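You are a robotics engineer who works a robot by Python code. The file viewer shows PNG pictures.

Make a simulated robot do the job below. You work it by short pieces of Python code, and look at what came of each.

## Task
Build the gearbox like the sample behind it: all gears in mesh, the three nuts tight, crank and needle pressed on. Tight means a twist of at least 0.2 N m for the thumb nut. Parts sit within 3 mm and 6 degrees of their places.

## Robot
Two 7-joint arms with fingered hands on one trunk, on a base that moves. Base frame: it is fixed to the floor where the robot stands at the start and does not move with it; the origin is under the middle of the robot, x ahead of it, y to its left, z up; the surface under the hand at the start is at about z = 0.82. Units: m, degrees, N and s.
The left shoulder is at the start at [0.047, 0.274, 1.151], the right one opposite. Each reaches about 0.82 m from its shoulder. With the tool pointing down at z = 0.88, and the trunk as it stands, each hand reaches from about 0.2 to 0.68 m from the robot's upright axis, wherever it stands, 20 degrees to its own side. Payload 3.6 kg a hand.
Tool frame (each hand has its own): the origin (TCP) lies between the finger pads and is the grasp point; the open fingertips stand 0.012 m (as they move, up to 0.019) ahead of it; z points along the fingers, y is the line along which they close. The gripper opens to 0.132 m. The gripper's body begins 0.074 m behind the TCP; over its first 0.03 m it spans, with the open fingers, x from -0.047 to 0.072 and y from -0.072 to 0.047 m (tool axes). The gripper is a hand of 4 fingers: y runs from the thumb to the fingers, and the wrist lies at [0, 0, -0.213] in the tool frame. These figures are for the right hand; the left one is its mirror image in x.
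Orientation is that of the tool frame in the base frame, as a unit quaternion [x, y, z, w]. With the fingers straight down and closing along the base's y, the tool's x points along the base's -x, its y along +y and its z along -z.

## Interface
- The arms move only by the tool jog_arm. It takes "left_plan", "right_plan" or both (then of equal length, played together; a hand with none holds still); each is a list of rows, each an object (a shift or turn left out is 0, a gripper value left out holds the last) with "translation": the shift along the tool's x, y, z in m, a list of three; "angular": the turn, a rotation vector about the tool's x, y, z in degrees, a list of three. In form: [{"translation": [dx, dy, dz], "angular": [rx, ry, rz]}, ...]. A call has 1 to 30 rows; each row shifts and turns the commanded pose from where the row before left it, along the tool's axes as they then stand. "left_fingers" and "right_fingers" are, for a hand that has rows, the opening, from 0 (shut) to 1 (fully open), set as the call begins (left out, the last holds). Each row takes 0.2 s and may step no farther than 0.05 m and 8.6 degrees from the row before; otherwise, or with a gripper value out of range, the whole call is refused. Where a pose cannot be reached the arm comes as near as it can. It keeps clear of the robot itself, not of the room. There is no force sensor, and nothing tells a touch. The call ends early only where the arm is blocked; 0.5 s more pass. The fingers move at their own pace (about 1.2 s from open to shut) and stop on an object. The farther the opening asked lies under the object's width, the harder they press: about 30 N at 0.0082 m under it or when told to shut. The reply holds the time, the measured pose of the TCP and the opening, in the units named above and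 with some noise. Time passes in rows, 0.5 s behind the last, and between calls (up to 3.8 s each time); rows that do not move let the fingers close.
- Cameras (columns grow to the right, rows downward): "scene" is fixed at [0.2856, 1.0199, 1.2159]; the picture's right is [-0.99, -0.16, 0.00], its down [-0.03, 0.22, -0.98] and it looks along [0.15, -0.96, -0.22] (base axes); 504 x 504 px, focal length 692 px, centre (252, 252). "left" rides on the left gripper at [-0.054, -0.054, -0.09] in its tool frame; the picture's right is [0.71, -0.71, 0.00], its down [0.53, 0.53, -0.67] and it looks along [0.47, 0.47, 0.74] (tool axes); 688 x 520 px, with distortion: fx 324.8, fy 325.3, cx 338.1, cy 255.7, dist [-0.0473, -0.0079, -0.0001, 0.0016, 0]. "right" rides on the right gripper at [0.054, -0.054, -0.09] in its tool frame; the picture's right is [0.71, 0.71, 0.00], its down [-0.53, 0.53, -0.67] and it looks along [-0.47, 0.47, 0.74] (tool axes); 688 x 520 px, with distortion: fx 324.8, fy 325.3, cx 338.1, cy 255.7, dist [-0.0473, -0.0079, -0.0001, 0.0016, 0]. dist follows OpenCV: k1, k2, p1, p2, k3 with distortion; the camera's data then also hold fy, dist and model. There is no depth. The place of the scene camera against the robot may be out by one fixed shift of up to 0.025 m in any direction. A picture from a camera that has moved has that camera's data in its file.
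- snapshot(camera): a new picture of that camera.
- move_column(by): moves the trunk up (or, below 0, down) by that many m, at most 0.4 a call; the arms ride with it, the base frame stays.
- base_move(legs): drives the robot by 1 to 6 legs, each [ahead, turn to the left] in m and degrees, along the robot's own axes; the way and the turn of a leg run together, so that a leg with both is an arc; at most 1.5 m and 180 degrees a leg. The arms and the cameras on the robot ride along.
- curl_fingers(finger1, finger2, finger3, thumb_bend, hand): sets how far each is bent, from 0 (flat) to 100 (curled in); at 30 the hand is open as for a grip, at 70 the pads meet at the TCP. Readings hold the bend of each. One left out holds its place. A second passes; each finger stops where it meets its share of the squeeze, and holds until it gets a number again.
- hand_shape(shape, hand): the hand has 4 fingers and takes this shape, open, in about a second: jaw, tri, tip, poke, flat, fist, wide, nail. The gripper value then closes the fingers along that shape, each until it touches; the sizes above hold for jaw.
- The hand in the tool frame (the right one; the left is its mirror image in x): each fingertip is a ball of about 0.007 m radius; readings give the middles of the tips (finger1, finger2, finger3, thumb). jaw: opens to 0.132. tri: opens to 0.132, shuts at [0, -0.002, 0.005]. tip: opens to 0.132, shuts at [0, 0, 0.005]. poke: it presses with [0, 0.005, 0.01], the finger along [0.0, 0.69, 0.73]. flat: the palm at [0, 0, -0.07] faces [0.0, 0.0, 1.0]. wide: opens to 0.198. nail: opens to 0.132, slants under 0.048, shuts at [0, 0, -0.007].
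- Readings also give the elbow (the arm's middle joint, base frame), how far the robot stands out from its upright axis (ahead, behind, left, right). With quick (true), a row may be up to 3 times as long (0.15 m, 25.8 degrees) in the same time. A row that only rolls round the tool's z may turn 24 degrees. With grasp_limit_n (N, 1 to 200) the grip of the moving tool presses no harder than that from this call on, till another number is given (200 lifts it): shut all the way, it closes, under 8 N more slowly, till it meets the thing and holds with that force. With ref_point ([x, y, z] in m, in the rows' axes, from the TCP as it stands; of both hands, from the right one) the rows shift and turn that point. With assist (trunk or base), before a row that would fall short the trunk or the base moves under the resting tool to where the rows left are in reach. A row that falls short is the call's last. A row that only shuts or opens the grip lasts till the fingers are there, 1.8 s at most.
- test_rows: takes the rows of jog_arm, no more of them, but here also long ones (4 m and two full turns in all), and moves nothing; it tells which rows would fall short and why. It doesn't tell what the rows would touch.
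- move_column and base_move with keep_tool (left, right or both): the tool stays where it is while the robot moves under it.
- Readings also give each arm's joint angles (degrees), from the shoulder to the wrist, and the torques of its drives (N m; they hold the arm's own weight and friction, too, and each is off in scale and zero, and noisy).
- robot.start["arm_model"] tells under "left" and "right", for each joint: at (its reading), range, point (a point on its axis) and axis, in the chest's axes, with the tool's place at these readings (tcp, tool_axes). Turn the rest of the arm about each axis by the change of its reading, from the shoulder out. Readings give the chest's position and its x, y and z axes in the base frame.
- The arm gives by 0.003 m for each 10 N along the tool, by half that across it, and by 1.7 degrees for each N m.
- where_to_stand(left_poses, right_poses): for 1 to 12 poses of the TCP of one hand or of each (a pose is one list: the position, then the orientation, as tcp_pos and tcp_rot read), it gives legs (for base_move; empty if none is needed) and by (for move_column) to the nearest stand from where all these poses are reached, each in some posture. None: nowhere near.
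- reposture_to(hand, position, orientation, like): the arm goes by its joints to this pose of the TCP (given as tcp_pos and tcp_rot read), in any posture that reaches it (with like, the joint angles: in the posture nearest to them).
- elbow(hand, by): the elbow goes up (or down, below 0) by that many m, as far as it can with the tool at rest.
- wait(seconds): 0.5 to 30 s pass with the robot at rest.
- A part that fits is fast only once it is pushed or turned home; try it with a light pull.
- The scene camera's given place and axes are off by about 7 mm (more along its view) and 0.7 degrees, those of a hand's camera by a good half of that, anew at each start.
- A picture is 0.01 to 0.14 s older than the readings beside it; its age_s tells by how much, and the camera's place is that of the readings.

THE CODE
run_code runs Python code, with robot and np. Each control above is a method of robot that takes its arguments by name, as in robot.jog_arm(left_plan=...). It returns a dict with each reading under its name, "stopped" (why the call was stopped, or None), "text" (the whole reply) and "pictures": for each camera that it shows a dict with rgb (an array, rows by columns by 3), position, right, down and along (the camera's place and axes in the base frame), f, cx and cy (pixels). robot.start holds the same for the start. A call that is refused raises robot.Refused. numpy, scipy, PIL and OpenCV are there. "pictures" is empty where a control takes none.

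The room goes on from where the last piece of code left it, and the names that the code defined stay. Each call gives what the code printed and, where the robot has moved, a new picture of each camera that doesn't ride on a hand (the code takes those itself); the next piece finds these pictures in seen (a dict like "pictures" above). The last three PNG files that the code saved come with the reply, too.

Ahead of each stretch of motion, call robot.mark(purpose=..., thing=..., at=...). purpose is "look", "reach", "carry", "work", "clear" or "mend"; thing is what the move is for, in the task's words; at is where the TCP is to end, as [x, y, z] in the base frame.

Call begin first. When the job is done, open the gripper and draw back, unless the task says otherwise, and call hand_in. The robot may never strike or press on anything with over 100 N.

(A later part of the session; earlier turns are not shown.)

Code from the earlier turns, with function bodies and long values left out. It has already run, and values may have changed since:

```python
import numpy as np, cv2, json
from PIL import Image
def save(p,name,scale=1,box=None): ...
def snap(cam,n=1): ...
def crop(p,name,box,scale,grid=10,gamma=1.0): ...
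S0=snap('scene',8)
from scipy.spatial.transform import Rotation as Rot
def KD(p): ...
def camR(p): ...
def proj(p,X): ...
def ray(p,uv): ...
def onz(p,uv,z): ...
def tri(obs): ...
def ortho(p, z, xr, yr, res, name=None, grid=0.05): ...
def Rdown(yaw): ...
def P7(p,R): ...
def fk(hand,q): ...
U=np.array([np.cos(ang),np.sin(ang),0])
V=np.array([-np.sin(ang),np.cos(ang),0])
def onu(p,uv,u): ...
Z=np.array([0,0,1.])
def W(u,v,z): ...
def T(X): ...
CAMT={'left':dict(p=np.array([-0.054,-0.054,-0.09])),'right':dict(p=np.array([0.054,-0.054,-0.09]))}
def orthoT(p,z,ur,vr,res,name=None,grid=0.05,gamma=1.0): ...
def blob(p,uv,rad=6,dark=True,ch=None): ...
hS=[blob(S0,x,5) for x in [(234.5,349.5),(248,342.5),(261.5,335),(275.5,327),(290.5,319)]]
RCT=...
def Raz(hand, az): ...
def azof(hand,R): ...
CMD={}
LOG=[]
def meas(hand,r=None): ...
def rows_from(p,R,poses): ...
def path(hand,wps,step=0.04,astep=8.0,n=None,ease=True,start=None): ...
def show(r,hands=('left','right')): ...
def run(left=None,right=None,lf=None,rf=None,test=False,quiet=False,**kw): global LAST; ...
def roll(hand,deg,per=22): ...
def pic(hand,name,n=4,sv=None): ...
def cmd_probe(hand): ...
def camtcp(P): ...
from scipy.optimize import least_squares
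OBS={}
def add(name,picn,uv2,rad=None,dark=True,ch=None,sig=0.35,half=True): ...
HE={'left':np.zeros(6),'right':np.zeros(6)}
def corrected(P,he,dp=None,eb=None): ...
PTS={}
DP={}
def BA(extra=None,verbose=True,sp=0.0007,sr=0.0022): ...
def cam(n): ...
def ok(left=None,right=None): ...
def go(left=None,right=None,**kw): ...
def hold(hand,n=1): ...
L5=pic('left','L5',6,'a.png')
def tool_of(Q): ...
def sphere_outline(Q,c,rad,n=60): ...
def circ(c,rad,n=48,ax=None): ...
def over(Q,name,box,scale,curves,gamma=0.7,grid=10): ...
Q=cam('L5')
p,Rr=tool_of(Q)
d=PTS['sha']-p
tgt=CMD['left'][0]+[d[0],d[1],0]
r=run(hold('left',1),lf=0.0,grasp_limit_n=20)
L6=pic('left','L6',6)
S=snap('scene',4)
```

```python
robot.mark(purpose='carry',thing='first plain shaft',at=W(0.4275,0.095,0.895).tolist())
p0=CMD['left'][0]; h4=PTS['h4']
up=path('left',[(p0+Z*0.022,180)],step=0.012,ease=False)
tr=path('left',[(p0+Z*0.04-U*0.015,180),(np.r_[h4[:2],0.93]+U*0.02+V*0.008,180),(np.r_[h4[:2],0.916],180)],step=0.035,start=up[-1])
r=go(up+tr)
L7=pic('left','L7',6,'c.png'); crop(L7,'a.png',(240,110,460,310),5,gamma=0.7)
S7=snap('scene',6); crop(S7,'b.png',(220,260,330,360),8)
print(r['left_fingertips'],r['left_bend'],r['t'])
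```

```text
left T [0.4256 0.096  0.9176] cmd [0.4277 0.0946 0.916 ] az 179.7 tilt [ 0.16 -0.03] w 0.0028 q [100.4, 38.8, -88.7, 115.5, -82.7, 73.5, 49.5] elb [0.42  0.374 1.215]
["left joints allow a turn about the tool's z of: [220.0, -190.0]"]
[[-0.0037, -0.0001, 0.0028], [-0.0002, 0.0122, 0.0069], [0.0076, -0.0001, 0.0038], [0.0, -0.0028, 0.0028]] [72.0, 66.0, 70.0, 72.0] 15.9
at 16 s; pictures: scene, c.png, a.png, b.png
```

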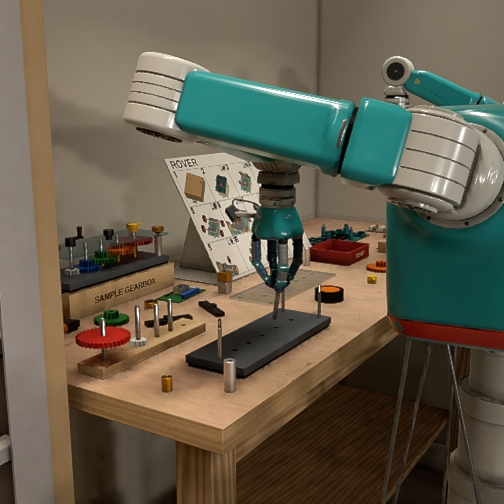

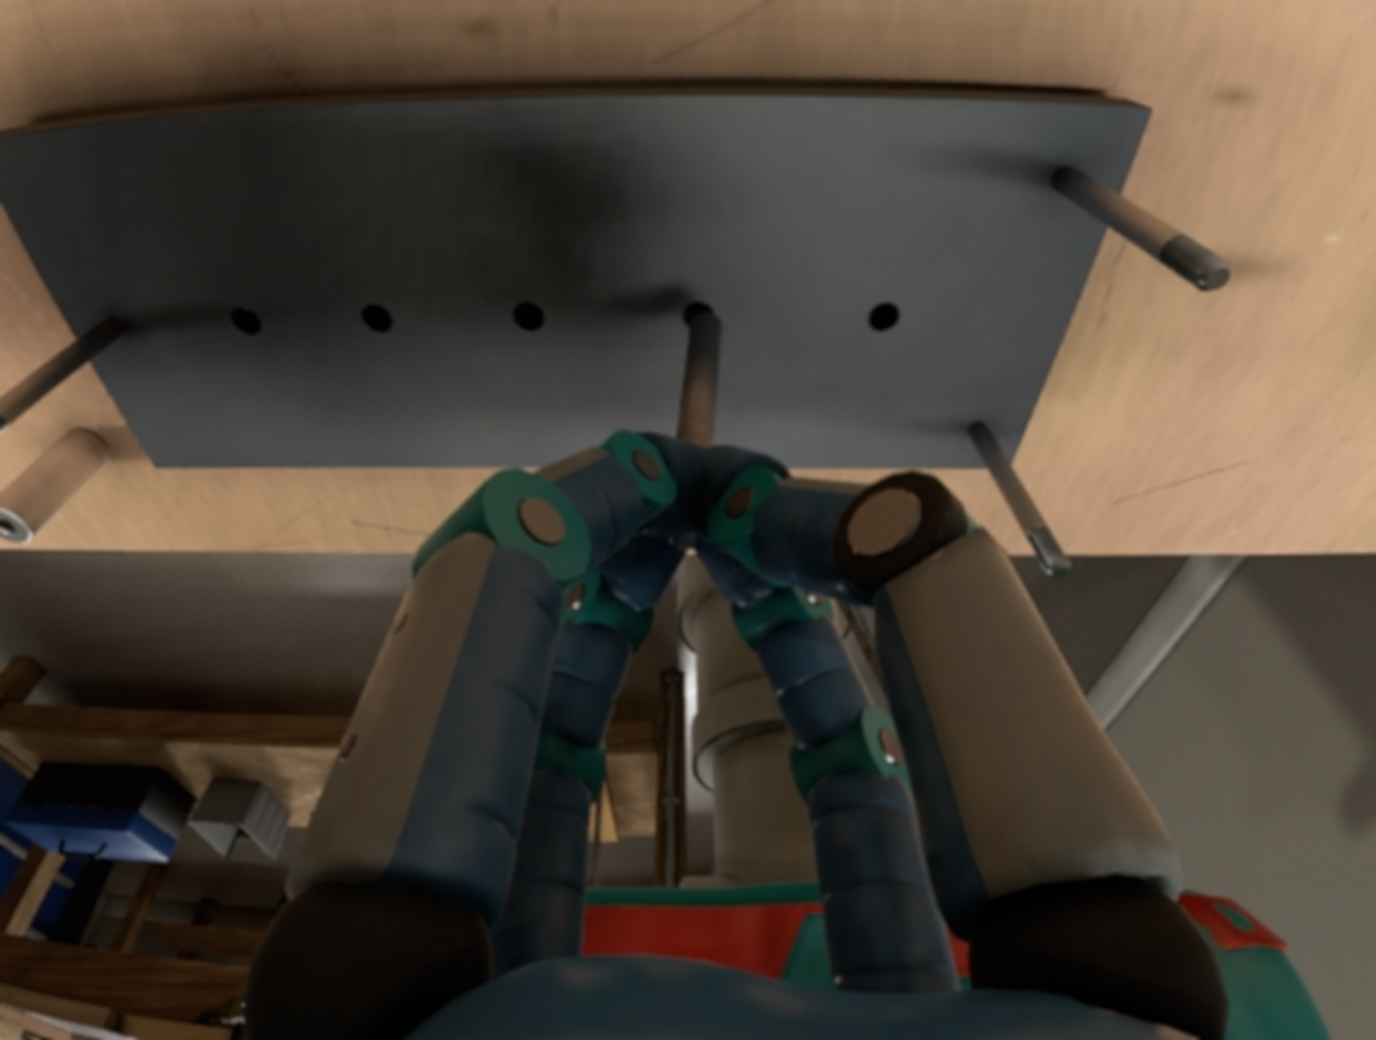

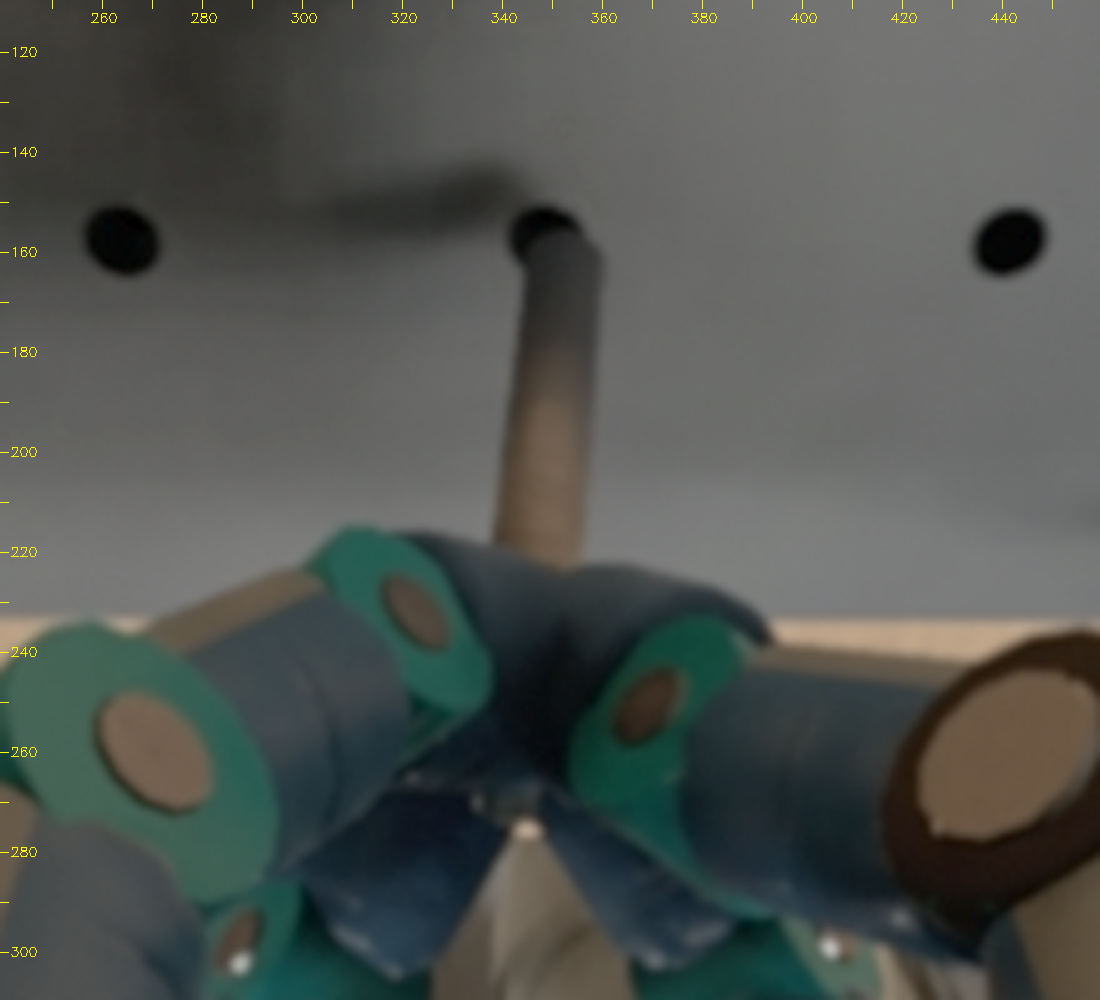

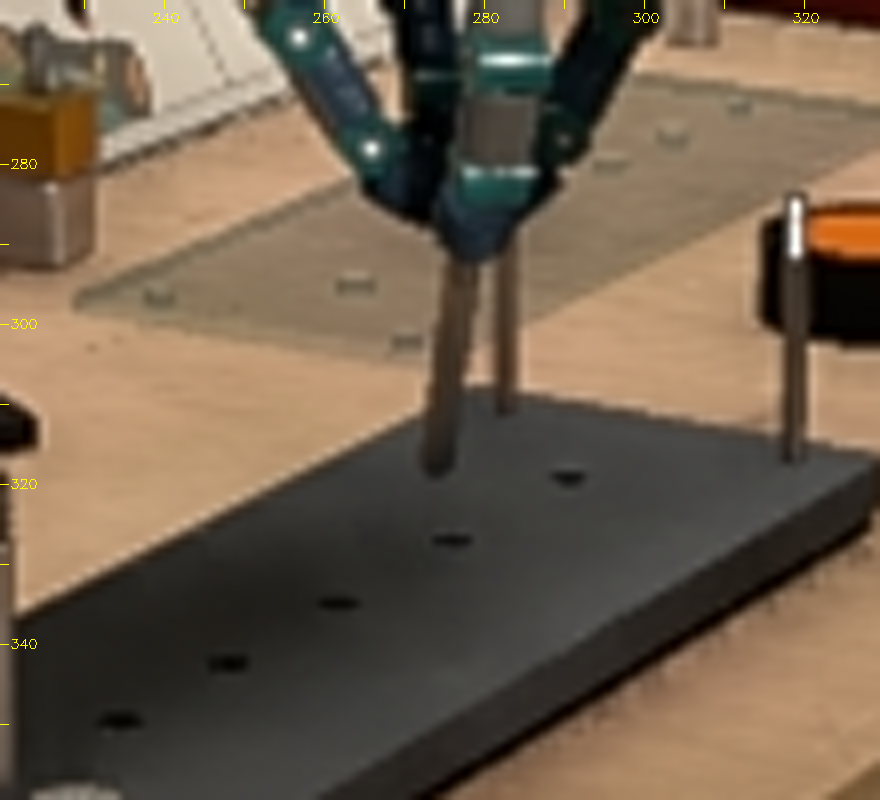

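```python
for i,x in zip([1,2,3,5],[(246,321),(377,318),(528,316),(884,317)]): add('h%d'%i,'L7',x,12,sig=0.15)
add('pc1','L7',(1152,108),sig=0.6); add('pc2','L7',(1012,467),sig=0.6); add('pc3','L7',(156,467),sig=0.6)
add('pc1','L1',(599,69),sig=0.6); add('pc2','L1',(730,211),sig=0.6); add('pc3','L1',(461,477),sig=0.7)
add('pc1','L2',(706,29),sig=0.6); add('pc3','L2',(938,456),sig=0.6); add('pc4','L2',(794,484),sig=0.6)
add('pc3','L3',(636,559),sig=0.6); add('pc4','L3',(540,447),sig=0.7); add('pc4','L0',(257,31),sig=0.7)
add('pc1','R0',(391.3,267.5),sig=0.6,half=False); add('pc2','R0',(474.5,245),sig=0.6,half=False)
add('stF','L7',(1213,276),sig=0.6); add('stF','L2',(755,75),sig=0.6); add('stF','R0',(415.3,309.5),sig=0.6,half=False)
add('stN','L7',(1057,567),sig=0.7); add('stN','R0',(479.3,294.3),sig=0.6,half=False)
add('pilA','L7',(9,526),sig=0.8)
BA(verbose=False)
SC=dict(S0)
sobs={'h%d'%(i+1):(hS[i],0.15) for i in range(5)}
sobs.update({'shb':((169,298.3),0.5),'shc':((155.2,303.2),0.5),'sha':((182.4,293.2),0.5),'shw':((136.6,304.9),0.5),'pilA':((229.2,360.0),0.4),'green':((110.6,310.7),0.5),'orange':((381,260.7),0.5),'corner':((221.8,428.2),0.5),
 'stN':((318.7,283.9),0.4),'pc4':((185,355.2),0.5),'pc3':((243.5,369),0.5),'pc2':((330,317.3),0.5),'tc3':((273.5,305),1.0),'tc4':((228.5,297.5),0.7),'tc2':((335.5,274),0.7),'wheel':((328.7,288.5),0.4),'spL':((417.5,252),0.5)})
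def fit_scene():
    global SC
    def mk(x):
        Q=dict(S0); R=Rot.from_rotvec(x[3:]).as_matrix()@camR(S0); Q['position']=S0['position']+x[:3]; Q['right'],Q['down'],Q['along']=R.T; return Q
    def f(x):
        Q=mk(x); return np.concatenate([(proj(Q,PTS[n])[0]-uv)/np.hypot(s,0.15) for n,(uv,s) in sobs.items()]+[x[:3]/0.02,x[3:]/0.012])
    s=least_squares(f,np.zeros(6),x_scale=1e-3,loss='soft_l1'); SC=mk(s.x); print(s.x)
    for n,(uv,sg) in sobs.items(): print(n,T(PTS[n]),(proj(SC,PTS[n])[0]-uv).round(2))
fit_scene()
def scene(n=5):
    Q=dict(SC); Q['rgb']=snap('scene',n)['rgb']; return Q
print(HE, DP['L7'],T(tool_of(cam('L7'))[0]))
S7b=scene(6); print(np.abs(S7b['rgb'].astype(float)-S7['rgb'])[260:330,260:300].mean())
```

```text
[ 0.0175 -0.0053 -0.     -0.0038  0.0019 -0.0052]
h1 [0.4284 0.2207 0.8434] [-0.01  0.05]
h2 [0.4282 0.1828 0.8434] [-0.13 -0.09]
h3 [0.4281 0.1407 0.8433] [-0.24 -0.11]
h4 [0.4277 0.0947 0.8434] [-0.09 -0.05]
h5 [0.4274 0.0447 0.8437] [-0.2 -0.3]
shb [0.5727 0.1944 0.894 ] [0.2  0.82]
shc [0.5731 0.2292 0.8951] [0.19 0.49]
sha [0.5726 0.159  0.8945] [-0.08  0.6 ]
shw [0.5732 0.2745 0.9036] [-0.22  0.72]
pilA [0.3744 0.3159 0.8691] [0.52 0.44]
green [0.7239 0.1725 0.8462] [-0.04 -1.52]
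orange [ 0.4537 -0.4512  0.8445] [0.49 0.07]
corner [0.3194 0.4136 0.8261] [1.72 0.09]
stN [0.3911 0.0091 0.9025] [0.66 0.48]
pc4 [0.4798 0.2756 0.8417] [0.45 0.29]
pc3 [0.3782 0.275  0.8447] [-0.03 -1.89]
pc2 [ 0.3761 -0.0076  0.8435] [ 0.47 -1.3 ]
tc3 [ 0.5209 -0.0588  0.8283] [-0.32 -0.62]
tc4 [ 0.6245 -0.0576  0.8276] [-0.61 -0.61]
tc2 [ 0.5209 -0.343   0.8267] [0.01 0.1 ]
wheel [ 0.4504 -0.1585  0.8447] [0.32 1.02]
spL [ 0.3961 -0.5425  0.8531] [0.74 0.85]
{'left': array([-0.0038, -0.0015, -0.0013,  0.0019, -0.0067, -0.0026]), 'right': array([ 0.    ,  0.0012,  0.0012,  0.0112, -0.0003, -0.0003])} [-0.0003 -0.0001 -0.0011 -0.      0.0001 -0.0005] [0.4259 0.0953 0.9188]
0.3576190476190476
at 16 s; pictures: none, as the robot has not moved
```

```python
from scipy.ndimage import map_coordinates, gaussian_filter1d
def profile(Q,c,n,half,along=None,avg=1.0):
    s=np.arange(-half,half+1e-6,0.1); im=Q['rgb'].astype(float); out=0
    offs=np.linspace(-avg,avg,3) if along is not None else [0]
    for o in offs:
        pts=c+np.outer(s,n)+(o*along if along is not None else 0)
        out=out+np.stack([map_coordinates(im[...,k],[pts[:,1],pts[:,0]],order=3,mode='nearest',prefilter=True) if False else cv2.remap(im[...,k].astype(np.float32),pts[:,0].astype(np.float32)[None],pts[:,1].astype(np.float32)[None],cv2.INTER_CUBIC)[0] for k in range(3)],1)
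    return s,out/len(offs)
def cyl_edges(Q,a,b,rad,n=8,search=3.0,ming=2.0):
    """edges of a cylinder between 3D points a,b: returns centre pixels and widths"""
    out=[]
    for t in np.linspace(0,1,n):
        X=a+(b-a)*t; c=proj(Q,X)[0]; d=proj(Q,X+(b-a)*0.01)[0]-c; d/=np.linalg.norm(d); nn=np.array([-d[1],d[0]])
        side=np.cross(b-a,X-Q['position']); side/=np.linalg.norm(side)
        w=abs((proj(Q,X+side*rad)[0]-proj(Q,X-side*rad)[0])@nn)/2
        s,pf=profile(Q,c,nn,w+search+2,d)
        g=np.linalg.norm(gaussian_filter1d(pf,5,axis=0,order=1),axis=1)*10
        e=[]
        for sg in (-1,1):
            m=(np.abs(s-sg*w)<=search)&(s*sg>0.3*w); i=np.argmax(g*m)
            k=slice(max(0,i-8),i+9); gg=np.maximum(g[k]-0.7*g[i],0); e.append(((s[k]*gg).sum()/gg.sum(),g[i]))
        if min(e[0][1],e[1][1])>ming: out.append((c+nn*(e[0][0]+e[1][0])/2,(e[1][0]-e[0][0])/(2*w)*2*rad,t,c+nn*e[0][0],c+nn*e[1][0]))
    return out
def fit_axis(views,z0,z1,x0):
    """views: list of (Q,[pixels],sigma). line through (xy0,z0),(xy1,z1)"""
    def f(x):
        a=np.r_[x[:2],z0]; b=np.r_[x[2:],z1]; res=[]
        for Q,px,sg in views:
            nrm=np.cross(a-Q['position'],b-Q['position']); nrm/=np.linalg.norm(nrm)
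            res+=list(ray(Q,px)@nrm*Q['f']/sg)
        return np.array(res)
    s=least_squares(f,x0,x_scale=1e-3,loss='soft_l1'); return np.r_[s.x[:2],z0],np.r_[s.x[2:],z1],s.fun
Q=cam('L7')
tip,e=tri([(Q,(352.5,162)),(S7b,(274,318))]); top,e2=tri([(Q,(347.3,215)),(S7b,(277,292))]); print(T(tip),e)
a=tip; b=onz(Q,(347.5,216),0.893); print(T(b))
for it in range(3):
    E1=cyl_edges(Q,a+(b-a)*0.12,a+(b-a)*0.95,0.00325,10,3); E2=cyl_edges(S7b,a+(b-a)*0.1,a+(b-a)*0.9,0.00325,10,2 if it else 3)
    a,b,res=fit_axis([(Q,[e[0] for e in E1],0.15),(S7b,[e[0] for e in E2],0.15)],a[2],b[2],np.r_[a[:2],b[:2]])
    print(T(a),T(b),res.round(1))
print([round(e[1]*1e3,2) for e in E1],[round(e[1]*1e3,2) for e in E2])
ax=(b-a)/np.linalg.norm(b-a); print('tilt',np.degrees(T(ax)[:2]))
over(Q,'a.png',(300,130,400,240),8,[circ(a,0.0032,30,ax),circ(b,0.0032,30,ax),(circ(PTS['h4'],0.0035),1),(circ(PTS['h3'],0.0035),1)]);
over(S7b,'b.png',(255,280,300,340),14,[circ(a,0.0032,30,ax),circ(b,0.0032,30,ax),(circ(PTS['h4'],0.0035,20),1),(circ(PTS['h3'],0.0035,20),1)]);
```

```text
[0.4322 0.0933 0.8581] [array([-0.3, -0.5]), array([ 0.1, -0.1])]
[0.4238 0.0961 0.893 ]
[0.4327 0.0932 0.8581] [0.4264 0.096  0.893 ] [ 0.6 -0.2  0.  -0.  -0.6 -0.2 -0.1  0.   0.3  0.1  0.7  0.9 -1.3 -0.4 -0.3 -0.7 -0.   0.5  0.4 -0. ]
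[0.4326 0.0932 0.8581] [0.4264 0.096  0.893 ] [ 0.4 -0.   0.2 -0.2 -0.2 -0.9  0.2  0.  -0.2  0.6  0.5  0.7 -0.8 -0.3 -0.5 -0.5  0.1  0.5  0.3 -0.1]
[0.4326 0.0932 0.8581] [0.4264 0.096  0.893 ] [ 0.3  0.   0.2 -0.2 -0.1 -0.9  0.2  0.  -0.2  0.5  0.5  0.7 -0.8 -0.4 -0.5 -0.5  0.1  0.6  0.3 -0.1]
[np.float64(7.68), np.float64(7.47), np.float64(7.59), np.float64(7.53), np.float64(7.69), np.float64(7.73), np.float64(7.8), np.float64(7.85), np.float64(7.91), np.float64(7.7)] [np.float64(7.29), np.float64(6.86), np.float64(7.77), np.float64(7.78), np.float64(7.38), np.float64(6.83), np.float64(7.0), np.float64(7.65), np.float64(7.75), np.float64(7.43)]
tilt [-9.9969  4.5363]
at 16 s; pictures: a.png, b.png
```

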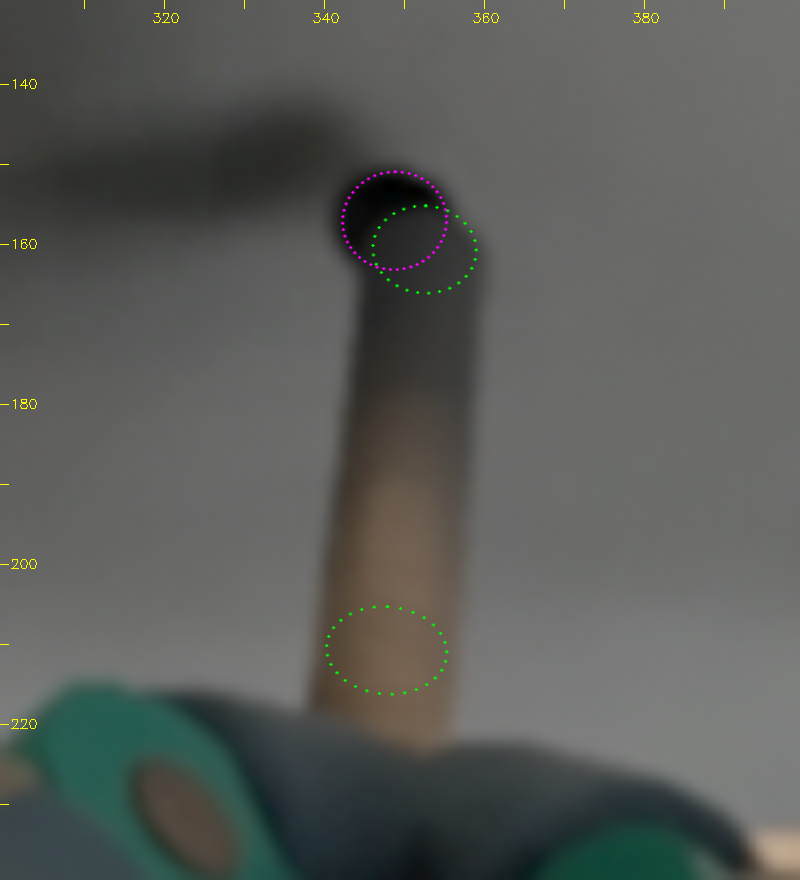

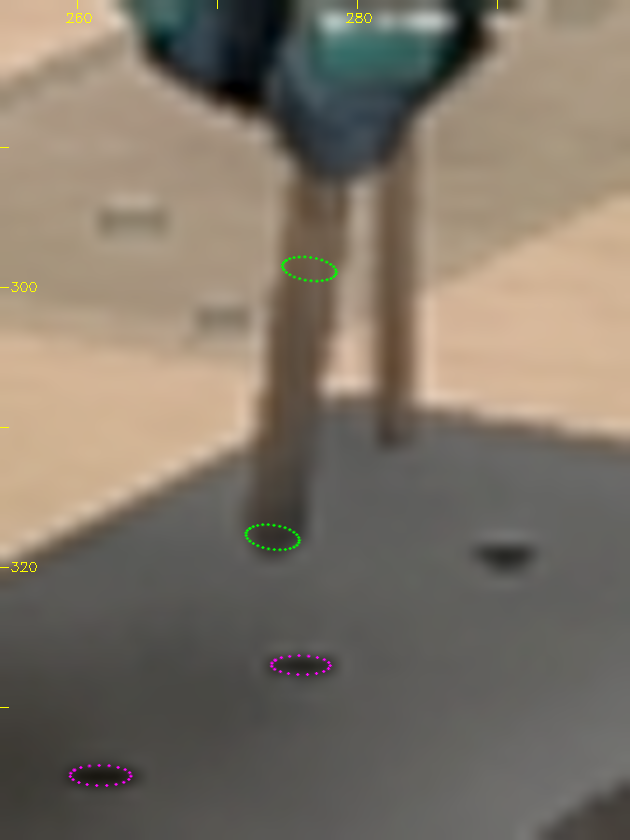

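```python
def rot_between(a,b):
    c=np.cross(a,b); s=np.linalg.norm(c)
    return Rot.from_rotvec(c/s*np.arctan2(s,a@b)) if s>1e-12 else Rot.identity()
def rigid(hand,pt,target,dR=None,n=None,step=0.02,astep=5.0,start=None):
    """move so that the carried point pt goes straight to target while the hand turns by dR (world)"""
    p,R=start or CMD[hand]; dR=dR if dR is not None else Rot.identity(); rv=dR.as_rotvec()
    n=n or max(1,int(np.ceil(max(np.linalg.norm(target-pt)/step,np.degrees(np.linalg.norm(rv))/astep))))
    out=[]
    for i in range(1,n+1):
        t=i/n; Ri=Rot.from_rotvec(rv*t); out.append((pt+(target-pt)*t+Ri.apply(p-pt),Ri*R))
    return out
def shift(hand,d,n=None,step=0.02,start=None):
    p,R=start or CMD[hand]; return rigid(hand,p,p+np.array(d,float),None,n,step,start=start)
ZP=0.8434
r=go(rigid('left',a,PTS['h4']+Z*0.004,rot_between(ax,Z),astep=4))
print(r['left_fingertips'],r['left_bend'],r['t'])
def pnp(P,obs,prior=True):
    """camera of picture P from known points: obs=[(X,uv,sig)]"""
    def mk(x): return corrected(P,HE[P['hand']],x)
    def f(x):
        Q=mk(x); return np.concatenate([(proj(Q,X)[0]-uv)/s for X,uv,s in obs]+[x[:3]/0.0008,x[3:]/0.0022])
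    s=least_squares(f,np.zeros(6),x_scale=1e-3,loss='soft_l1'); Q=mk(s.x); Q['dp']=s.x; Q['res']=[(proj(Q,X)[0]-uv).round(2).tolist() for X,uv,s_ in obs]
    return Q
def holecam(P,holes):
    Q=corrected(P,HE[P['hand']]); obs=[]
    for i in holes:
        X=PTS['h%d'%i]; uv=proj(Q,X)[0]; dep=(X-Q['position'])@Q['along']
        obs.append((X,blob(P,uv,0.0042*325/dep*1.25+3),0.15))
    Q=pnp(P,obs); print('pnp',(Q['dp'][:3]*1e3).round(2),np.degrees(Q['dp'][3:]).round(2),Q['res']); return Q
L8=pic('left','L8',6); S8=scene(6); Q=holecam(L8,[1,2,3,5])
def shaft_axis(Q,S,a,b,rad=0.0038,t0=0.15):
    for it in range(3):
        E1=cyl_edges(Q,a+(b-a)*t0,b,rad,10,4 if it==0 else 2); E2=cyl_edges(S,a+(b-a)*t0,b,rad,10,2 if it==0 else 1.5)
        a,b,res=fit_axis([(Q,[e[0] for e in E1],0.15),(S,[e[0] for e in E2],0.15)],a[2],b[2],np.r_[a[:2],b[:2]])
    ax=(b-a)/np.linalg.norm(b-a); print('axis',T(a),T(b),'tilt',np.degrees(T(ax)[:2]).round(2),'rms',res.std().round(2),'d',np.round([np.median([e[1] for e in E1]),np.median([e[1] for e in E2])],5))
    return a,b,ax
a,b,ax=shaft_axis(Q,S8,PTS['h4']+Z*0.004,PTS['h4']+Z*0.038); print('off',T(a-PTS['h4'])*1e3)
over(Q,'a.png',(300,100,400,240),7,[circ(a,0.0038,30,ax),circ(b,0.0038,30,ax),(circ(PTS['h4'],0.0041),1)]);
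over(S8,'b.png',(255,280,300,340),14,[circ(a,0.0038,30,ax),circ(b,0.0038,30,ax),(circ(PTS['h4'],0.0041,20),1)]);
```

```text
left T [0.4309 0.0914 0.908 ] cmd [0.433  0.0915 0.9052] az 175.8 tilt [-10.06   4.41] w 0.0028 q [98.2, 33.7, -88.7, 103.5, -73.0, 79.6, 40.0] elb [0.426 0.354 1.19 ]
["left joints allow a turn about the tool's z of: [210.0, -180.0]"]
[[-0.0037, -0.0001, 0.0028], [-0.0002, 0.0122, 0.0069], [0.0076, -0.0001, 0.0038], [0.0, -0.0028, 0.0028]] [72.0, 66.0, 70.0, 72.0] 17.0
pnp [0.1  0.8  0.53] [ 0.05  0.01 -0.04] [[0.03, 0.14], [-0.11, -0.02], [0.06, -0.43], [-0.01, 0.08]]
axis [0.426  0.0948 0.8474] [0.4257 0.0949 0.8814] tilt [-0.63  0.18] rms 1.01 d [0.0076 0.0082]
off [-1.7126  0.1349  4.    ]
at 17 s; pictures: scene, a.png, b.png
```

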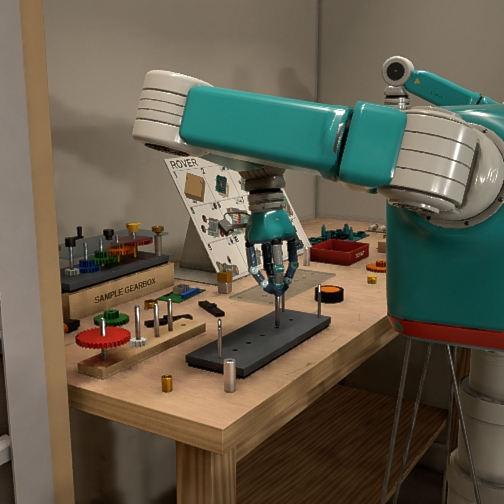

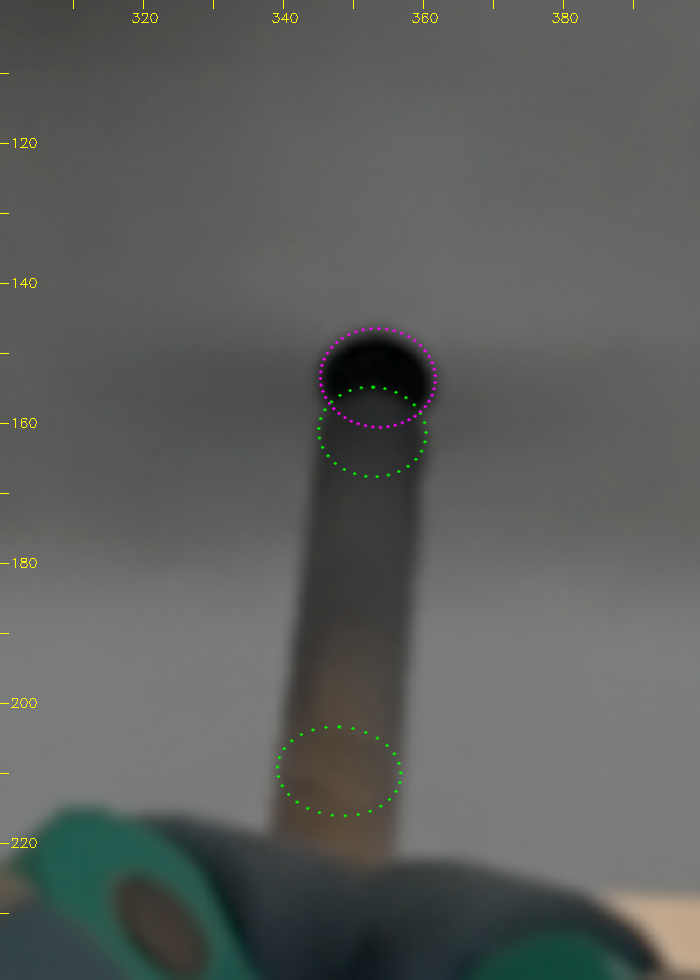

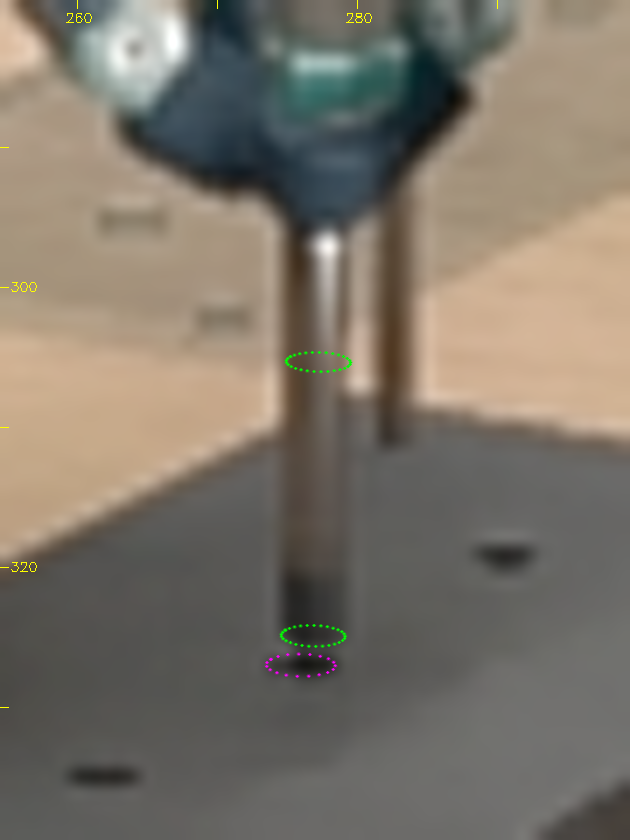

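```python
hS=[blob(S0,x,5) for x in hS]
m=np.mean([proj(SC,PTS['h%d'%(i+1)])[0]-hS[i] for i in range(5)],0); print(m); SC['cx']-=m[0]; SC['cy']-=m[1]
r=go(shift('left',U*0.0015-V*0.0001-Z*0.002))
L9=pic('left','L9',6); S9=scene(6); Q=holecam(L9,[1,2,3,5])
a,b,ax=shaft_axis(Q,S9,PTS['h4']+Z*0.002,PTS['h4']+Z*0.036,t0=0.2); print('off',T(a-PTS['h4'])*1e3)
over(Q,'a.png',(320,130,390,200),12,[circ(a,0.0038,30,ax),circ(b,0.0038,30,ax),(circ(PTS['h4'],0.0041),1)]);
over(S9,'b.png',(255,290,300,340),14,[circ(a,0.0038,30,ax),circ(b,0.0038,30,ax),(circ(PTS['h4'],0.0041,20),1)]);
```

```text
[-0.1348 -0.1013]
left T [0.4341 0.0905 0.9053] cmd [0.4345 0.0914 0.9032] az 175.7 tilt [-9.87  4.53] w 0.0031 q [98.0, 33.5, -88.9, 103.0, -73.3, 79.5, 39.6] elb [0.425 0.347 1.191]
["left joints allow a turn about the tool's z of: [210.0, -170.0]"]
pnp [0.48 1.26 0.51] [-0.    0.01 -0.05] [[0.05, 0.08], [-0.06, -0.0], [-0.02, -0.47], [0.01, 0.09]]
axis [0.4288 0.0944 0.8454] [0.4286 0.0944 0.8794] tilt [-0.37  0.07] rms 0.83 d [0.0077 0.0078]
off [ 1.1013 -0.2876  2.    ]
at 18 s; pictures: scene, a.png, b.png
```

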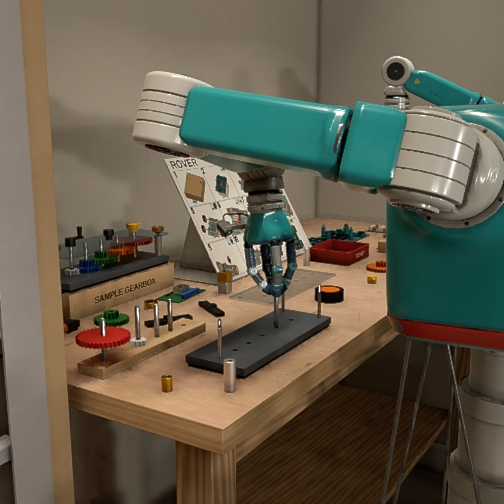

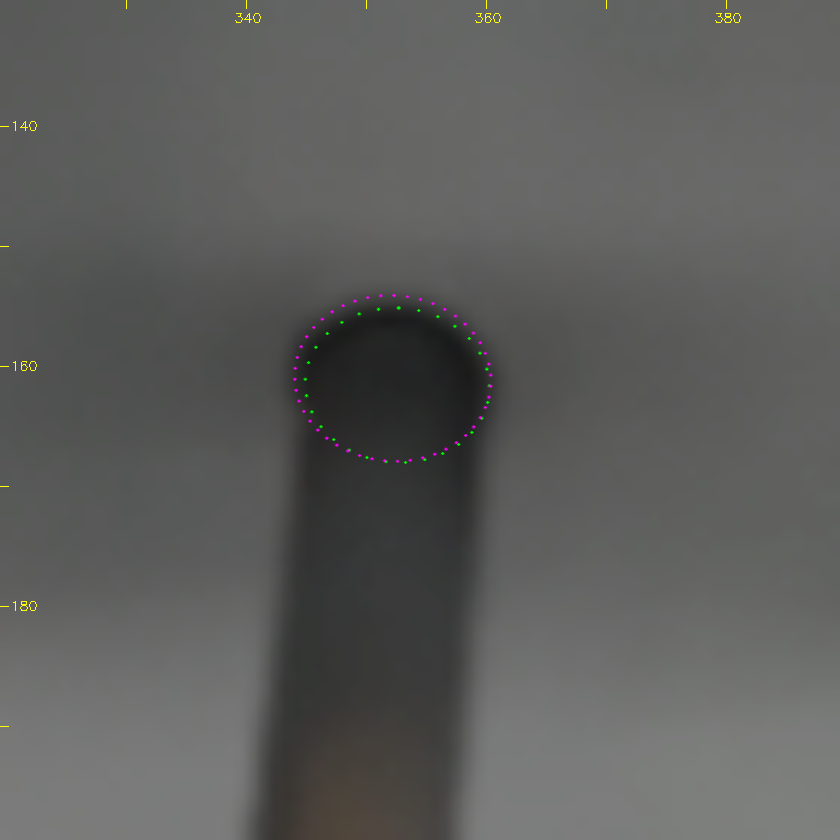

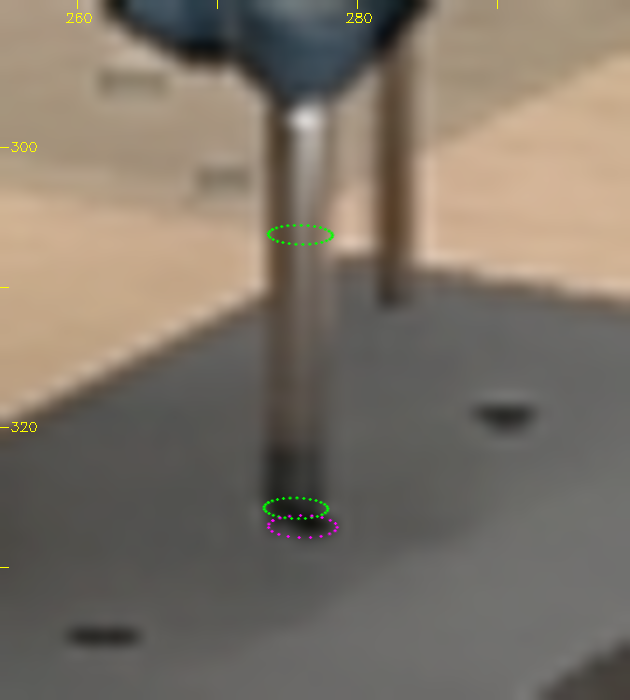

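```python
s1=shift('left',-U*0.0008+V*0.0002-Z*0.001); s2=shift('left',-Z*0.004,n=2,start=s1[-1])
r=go(s1+s2); print(r['left_fingertips'])
L10=pic('left','L10',6); S10=scene(6); Q=holecam(L10,[1,2,3,5])
a,b,ax=shaft_axis(Q,S10,PTS['h4'],PTS['h4']+Z*0.031,t0=0.2); print('off',T(a-PTS['h4'])*1e3, T(tool_of(Q)[0]))
over(Q,'a.png',(320,140,390,230),10,[circ(b,0.0038,30,ax),(circ(PTS['h4'],0.0041),1)]);
over(S10,'b.png',(255,290,300,340),14,[circ(b,0.0038,30,ax),(circ(PTS['h4'],0.0041,20),1)]);
```

```text
left T [0.4337 0.0917 0.8997] cmd [0.4337 0.0916 0.8982] az 175.7 tilt [-9.87  4.53] w 0.0031 q [97.6, 33.2, -89.2, 103.0, -73.9, 79.1, 39.8] elb [0.426 0.349 1.188]
["left joints allow a turn about the tool's z of: [210.0, -170.0]"]
[[-0.0037, -0.0001, 0.0028], [-0.0002, 0.0122, 0.0069], [0.0076, -0.0001, 0.0038], [0.0, -0.0028, 0.0028]]
pnp [-0.77  0.02  0.08] [ 0.03  0.03 -0.17] [[-0.04, 0.11], [-0.03, -0.02], [0.18, -0.46], [-0.05, 0.1]]
axis [0.4268 0.0945 0.8434] [0.4293 0.0943 0.8744] tilt [ 4.6  -0.39] rms 1.11 d [0.0076 0.0069]
off [-0.923  -0.1461  0.    ] [0.4324 0.0917 0.9009]
at 19 s; pictures: scene, a.png, b.png
```

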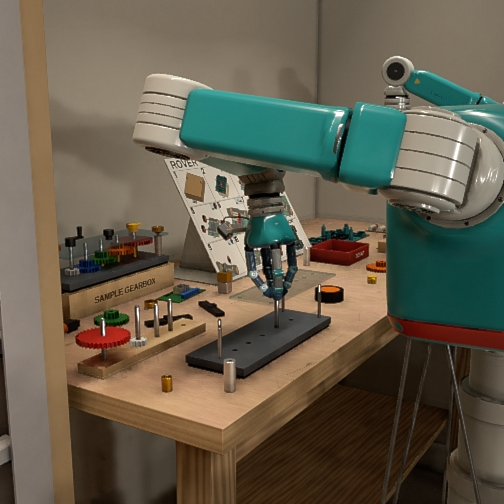

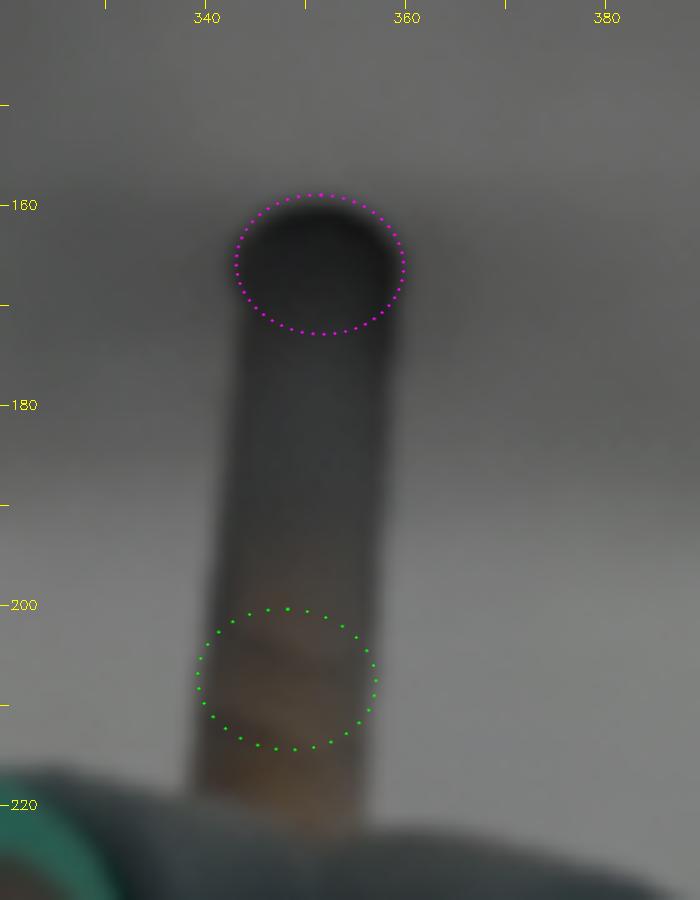

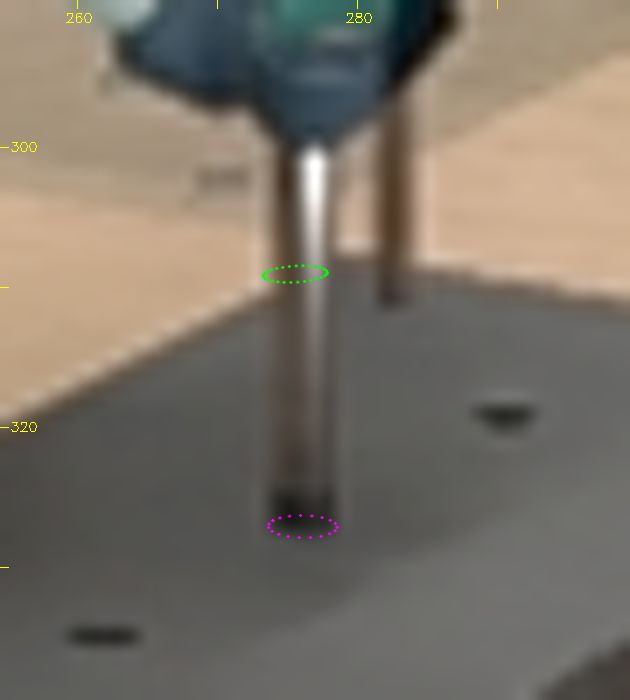

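```python
r=go(shift('left',-Z*0.009,n=3)); print(r['left_fingertips'],r['left_joint torques'])
L11=pic('left','L11',6); S11=scene(6); Q=holecam(L11,[1,2,3,5]); print(T(tool_of(Q)[0]))
over(Q,'a.png',(300,150,400,310),6,[(circ(PTS['h4'],0.0041),1)]);
over(S11,'b.png',(255,280,300,340),14,[(circ(PTS['h4'],0.0041,20),1)]);
print([l[1]['left_joint torques'] for l in LOG[-4:]])
```

```text
left T [0.432  0.0922 0.893 ] cmd [0.4337 0.0916 0.8892] az 175.7 tilt [-9.87  4.53] w 0.0031 q [96.8, 32.9, -89.7, 103.0, -74.8, 78.5, 39.9] elb [0.426 0.349 1.182]
["left joints allow a turn about the tool's z of: [210.0, -170.0]"]
[[-0.0043, 0.0006, 0.0022], [-0.0002, 0.0131, 0.0057], [0.0076, -0.0001, 0.0038], [0.0, -0.0028, 0.0028]] [10.09, 2.84, 4.17, 0.34, 0.07, 0.09, 0.18]
pnp [-0.49  2.01 -0.2 ] [-0.    0.03 -0.16] [[0.01, 0.06], [-0.05, 0.01], [0.06, -0.55], [-0.03, 0.1]]
[0.432  0.0922 0.893 ]
[[11.48, 4.68, 5.47, 0.46, 0.02, 0.05, 0.28], [10.67, 3.56, 5.15, 0.2, 0.05, 0.13, 0.16], [11.14, 3.76, 5.35, 0.3, 0.09, 0.1, 0.19], [10.09, 2.84, 4.17, 0.34, 0.07, 0.09, 0.18]]
at 20 s; pictures: scene, a.png, b.png
```

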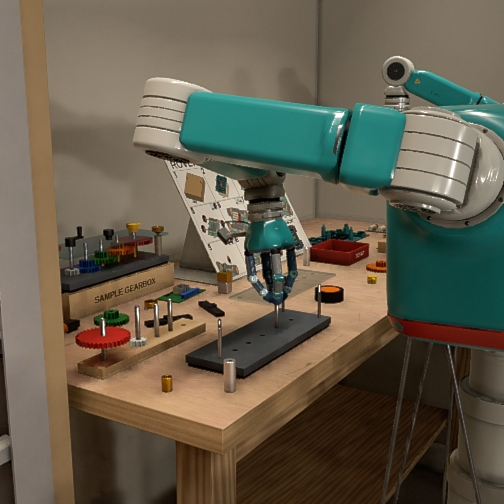

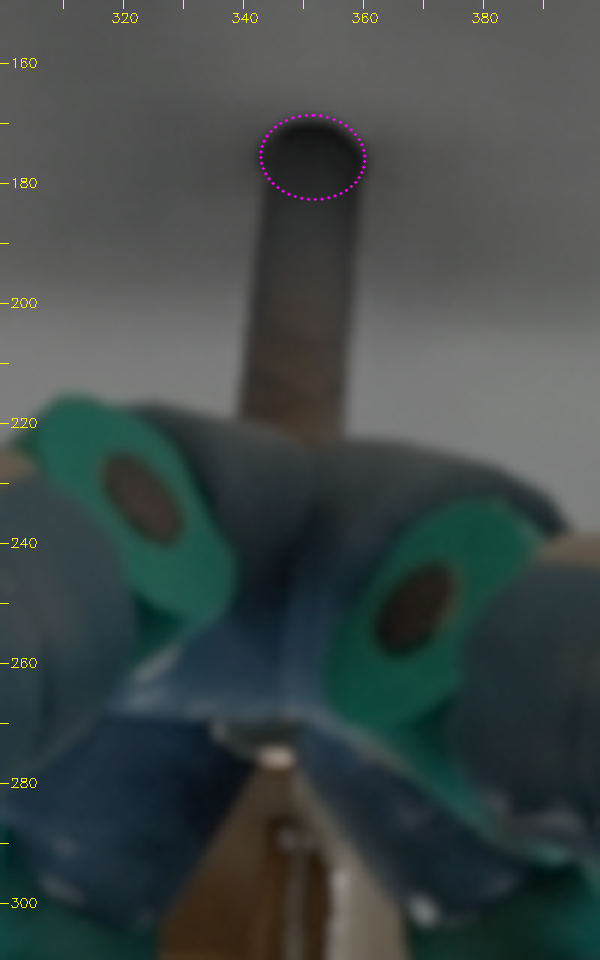

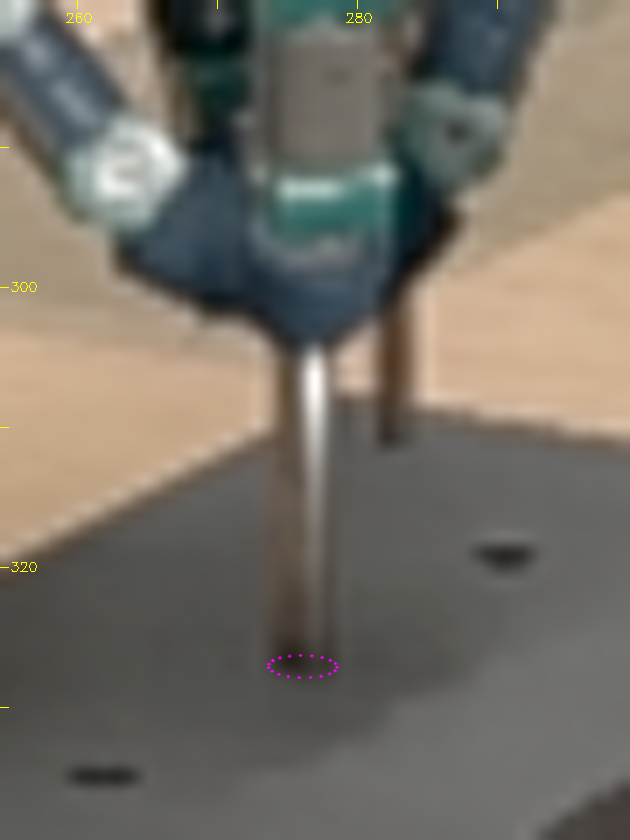

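```python
robot.mark(purpose='work',thing='first plain shaft',at=(CMD['left'][0]-Z*0.003).tolist())
r=go(shift('left',-Z*0.003,n=1)); print(r['left_fingertips'],r['left_joint torques'])
L12=pic('left','L12',6); Q=holecam(L12,[1,2,3,5]); print(T(tool_of(Q)[0]))
over(Q,'a.png',(300,150,400,310),6,[(circ(PTS['h4'],0.0041),1)]);
```

```text
left T [0.4316 0.0923 0.8925] cmd [0.4337 0.0916 0.8862] az 175.9 tilt [-9.81  4.43] w 0.0034 q [96.7, 32.9, -89.8, 103.1, -74.9, 78.4, 40.0] elb [0.426 0.349 1.182]
["left joints allow a turn about the tool's z of: [210.0, -170.0]"]
[[-0.0043, 0.0006, 0.0022], [-0.0002, 0.0131, 0.0057], [0.0085, -0.0009, 0.0035], [0.0, -0.0028, 0.0028]] [8.79, 2.11, 3.11, 0.42, 0.0, -0.05, 0.14]
pnp [-0.48  1.97 -0.29] [ 0.01  0.02 -0.16] [[-0.0, 0.08], [-0.02, 0.0], [0.05, -0.58], [-0.04, 0.1]]
[0.4317 0.0922 0.8924]
at 21 s; pictures: scene, a.png
```

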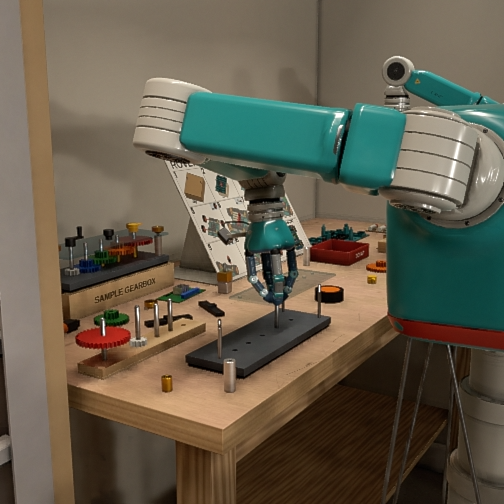

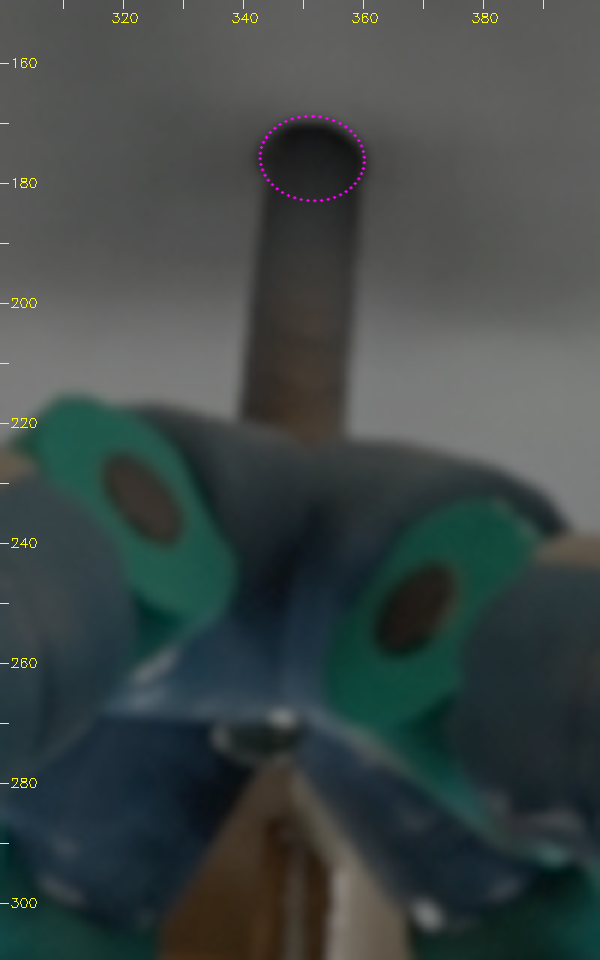

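```python
robot.mark(purpose='clear',thing='first plain shaft',at=(CMD['left'][0]+Z*0.035).tolist())
s1=shift('left',Z*0.004,n=2); s2=shift('left',Z*0.026,n=2,start=s1[-1])
r=go(s1+s2,lf=0.22,grasp_limit_n=200)
sb=PTS['shb']; g=np.r_[sb[:2],0.889]+U*0.0005+V*0.001
robot.mark(purpose='reach',thing='second plain shaft',at=g.tolist())
r=go(path('left',[(W(0.46,0.115,0.932),177,[0,0,0]),(g+Z*0.04-U*0.015-V*0.008,180),(g+Z*0.018,180),(g,180)],step=0.035,astep=6))
L13=pic('left','L13',6); S13=scene(6)
Q=corrected(L13,HE['left']); p,Rr=tool_of(Q)
over(Q,'a.png',(240,130,460,330),5,[circ(sb,0.003,20),(p+np.outer(np.linspace(-0.005,0.05,12),Rr.apply([0,0,1.])),2)]);
over(S13,'b.png',(255,280,330,340),12,[circ(PTS['h4']+Z*0.055,0.0038,20),(circ(PTS['h4'],0.0041,20),1)]);
Q6=corrected(L6,HE['left']); p6,R6=tool_of(Q6); print('L6 top in tool',R6.inv().apply(onz(Q6,(348,262),0.8945)-p6))
print(T(p))
```

```text
left T [0.4326 0.0939 0.9183] cmd [0.4337 0.0916 0.9162] az 175.7 tilt [-9.87  4.53] w 0.0292 q [98.9, 34.4, -87.8, 103.7, -72.2, 80.6, 39.8] elb [0.426 0.352 1.199]
["left joints allow a turn about the tool's z of: [210.0, -180.0]"]
left T [0.5728 0.1953 0.8893] cmd [0.5732 0.1954 0.889 ] az 180.1 tilt [0. 0.] w 0.0294 q [91.7, 46.0, -90.0, 89.9, -82.0, 74.7, 15.5] elb [0.408 0.426 1.175]
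["left joints allow a turn about the tool's z of: [180.0, -160.0]"]
L6 top in tool [ 0.0004  0.0018 -0.0039]
[0.5716 0.1963 0.89  ]
at 24 s; pictures: scene, a.png, b.png
```

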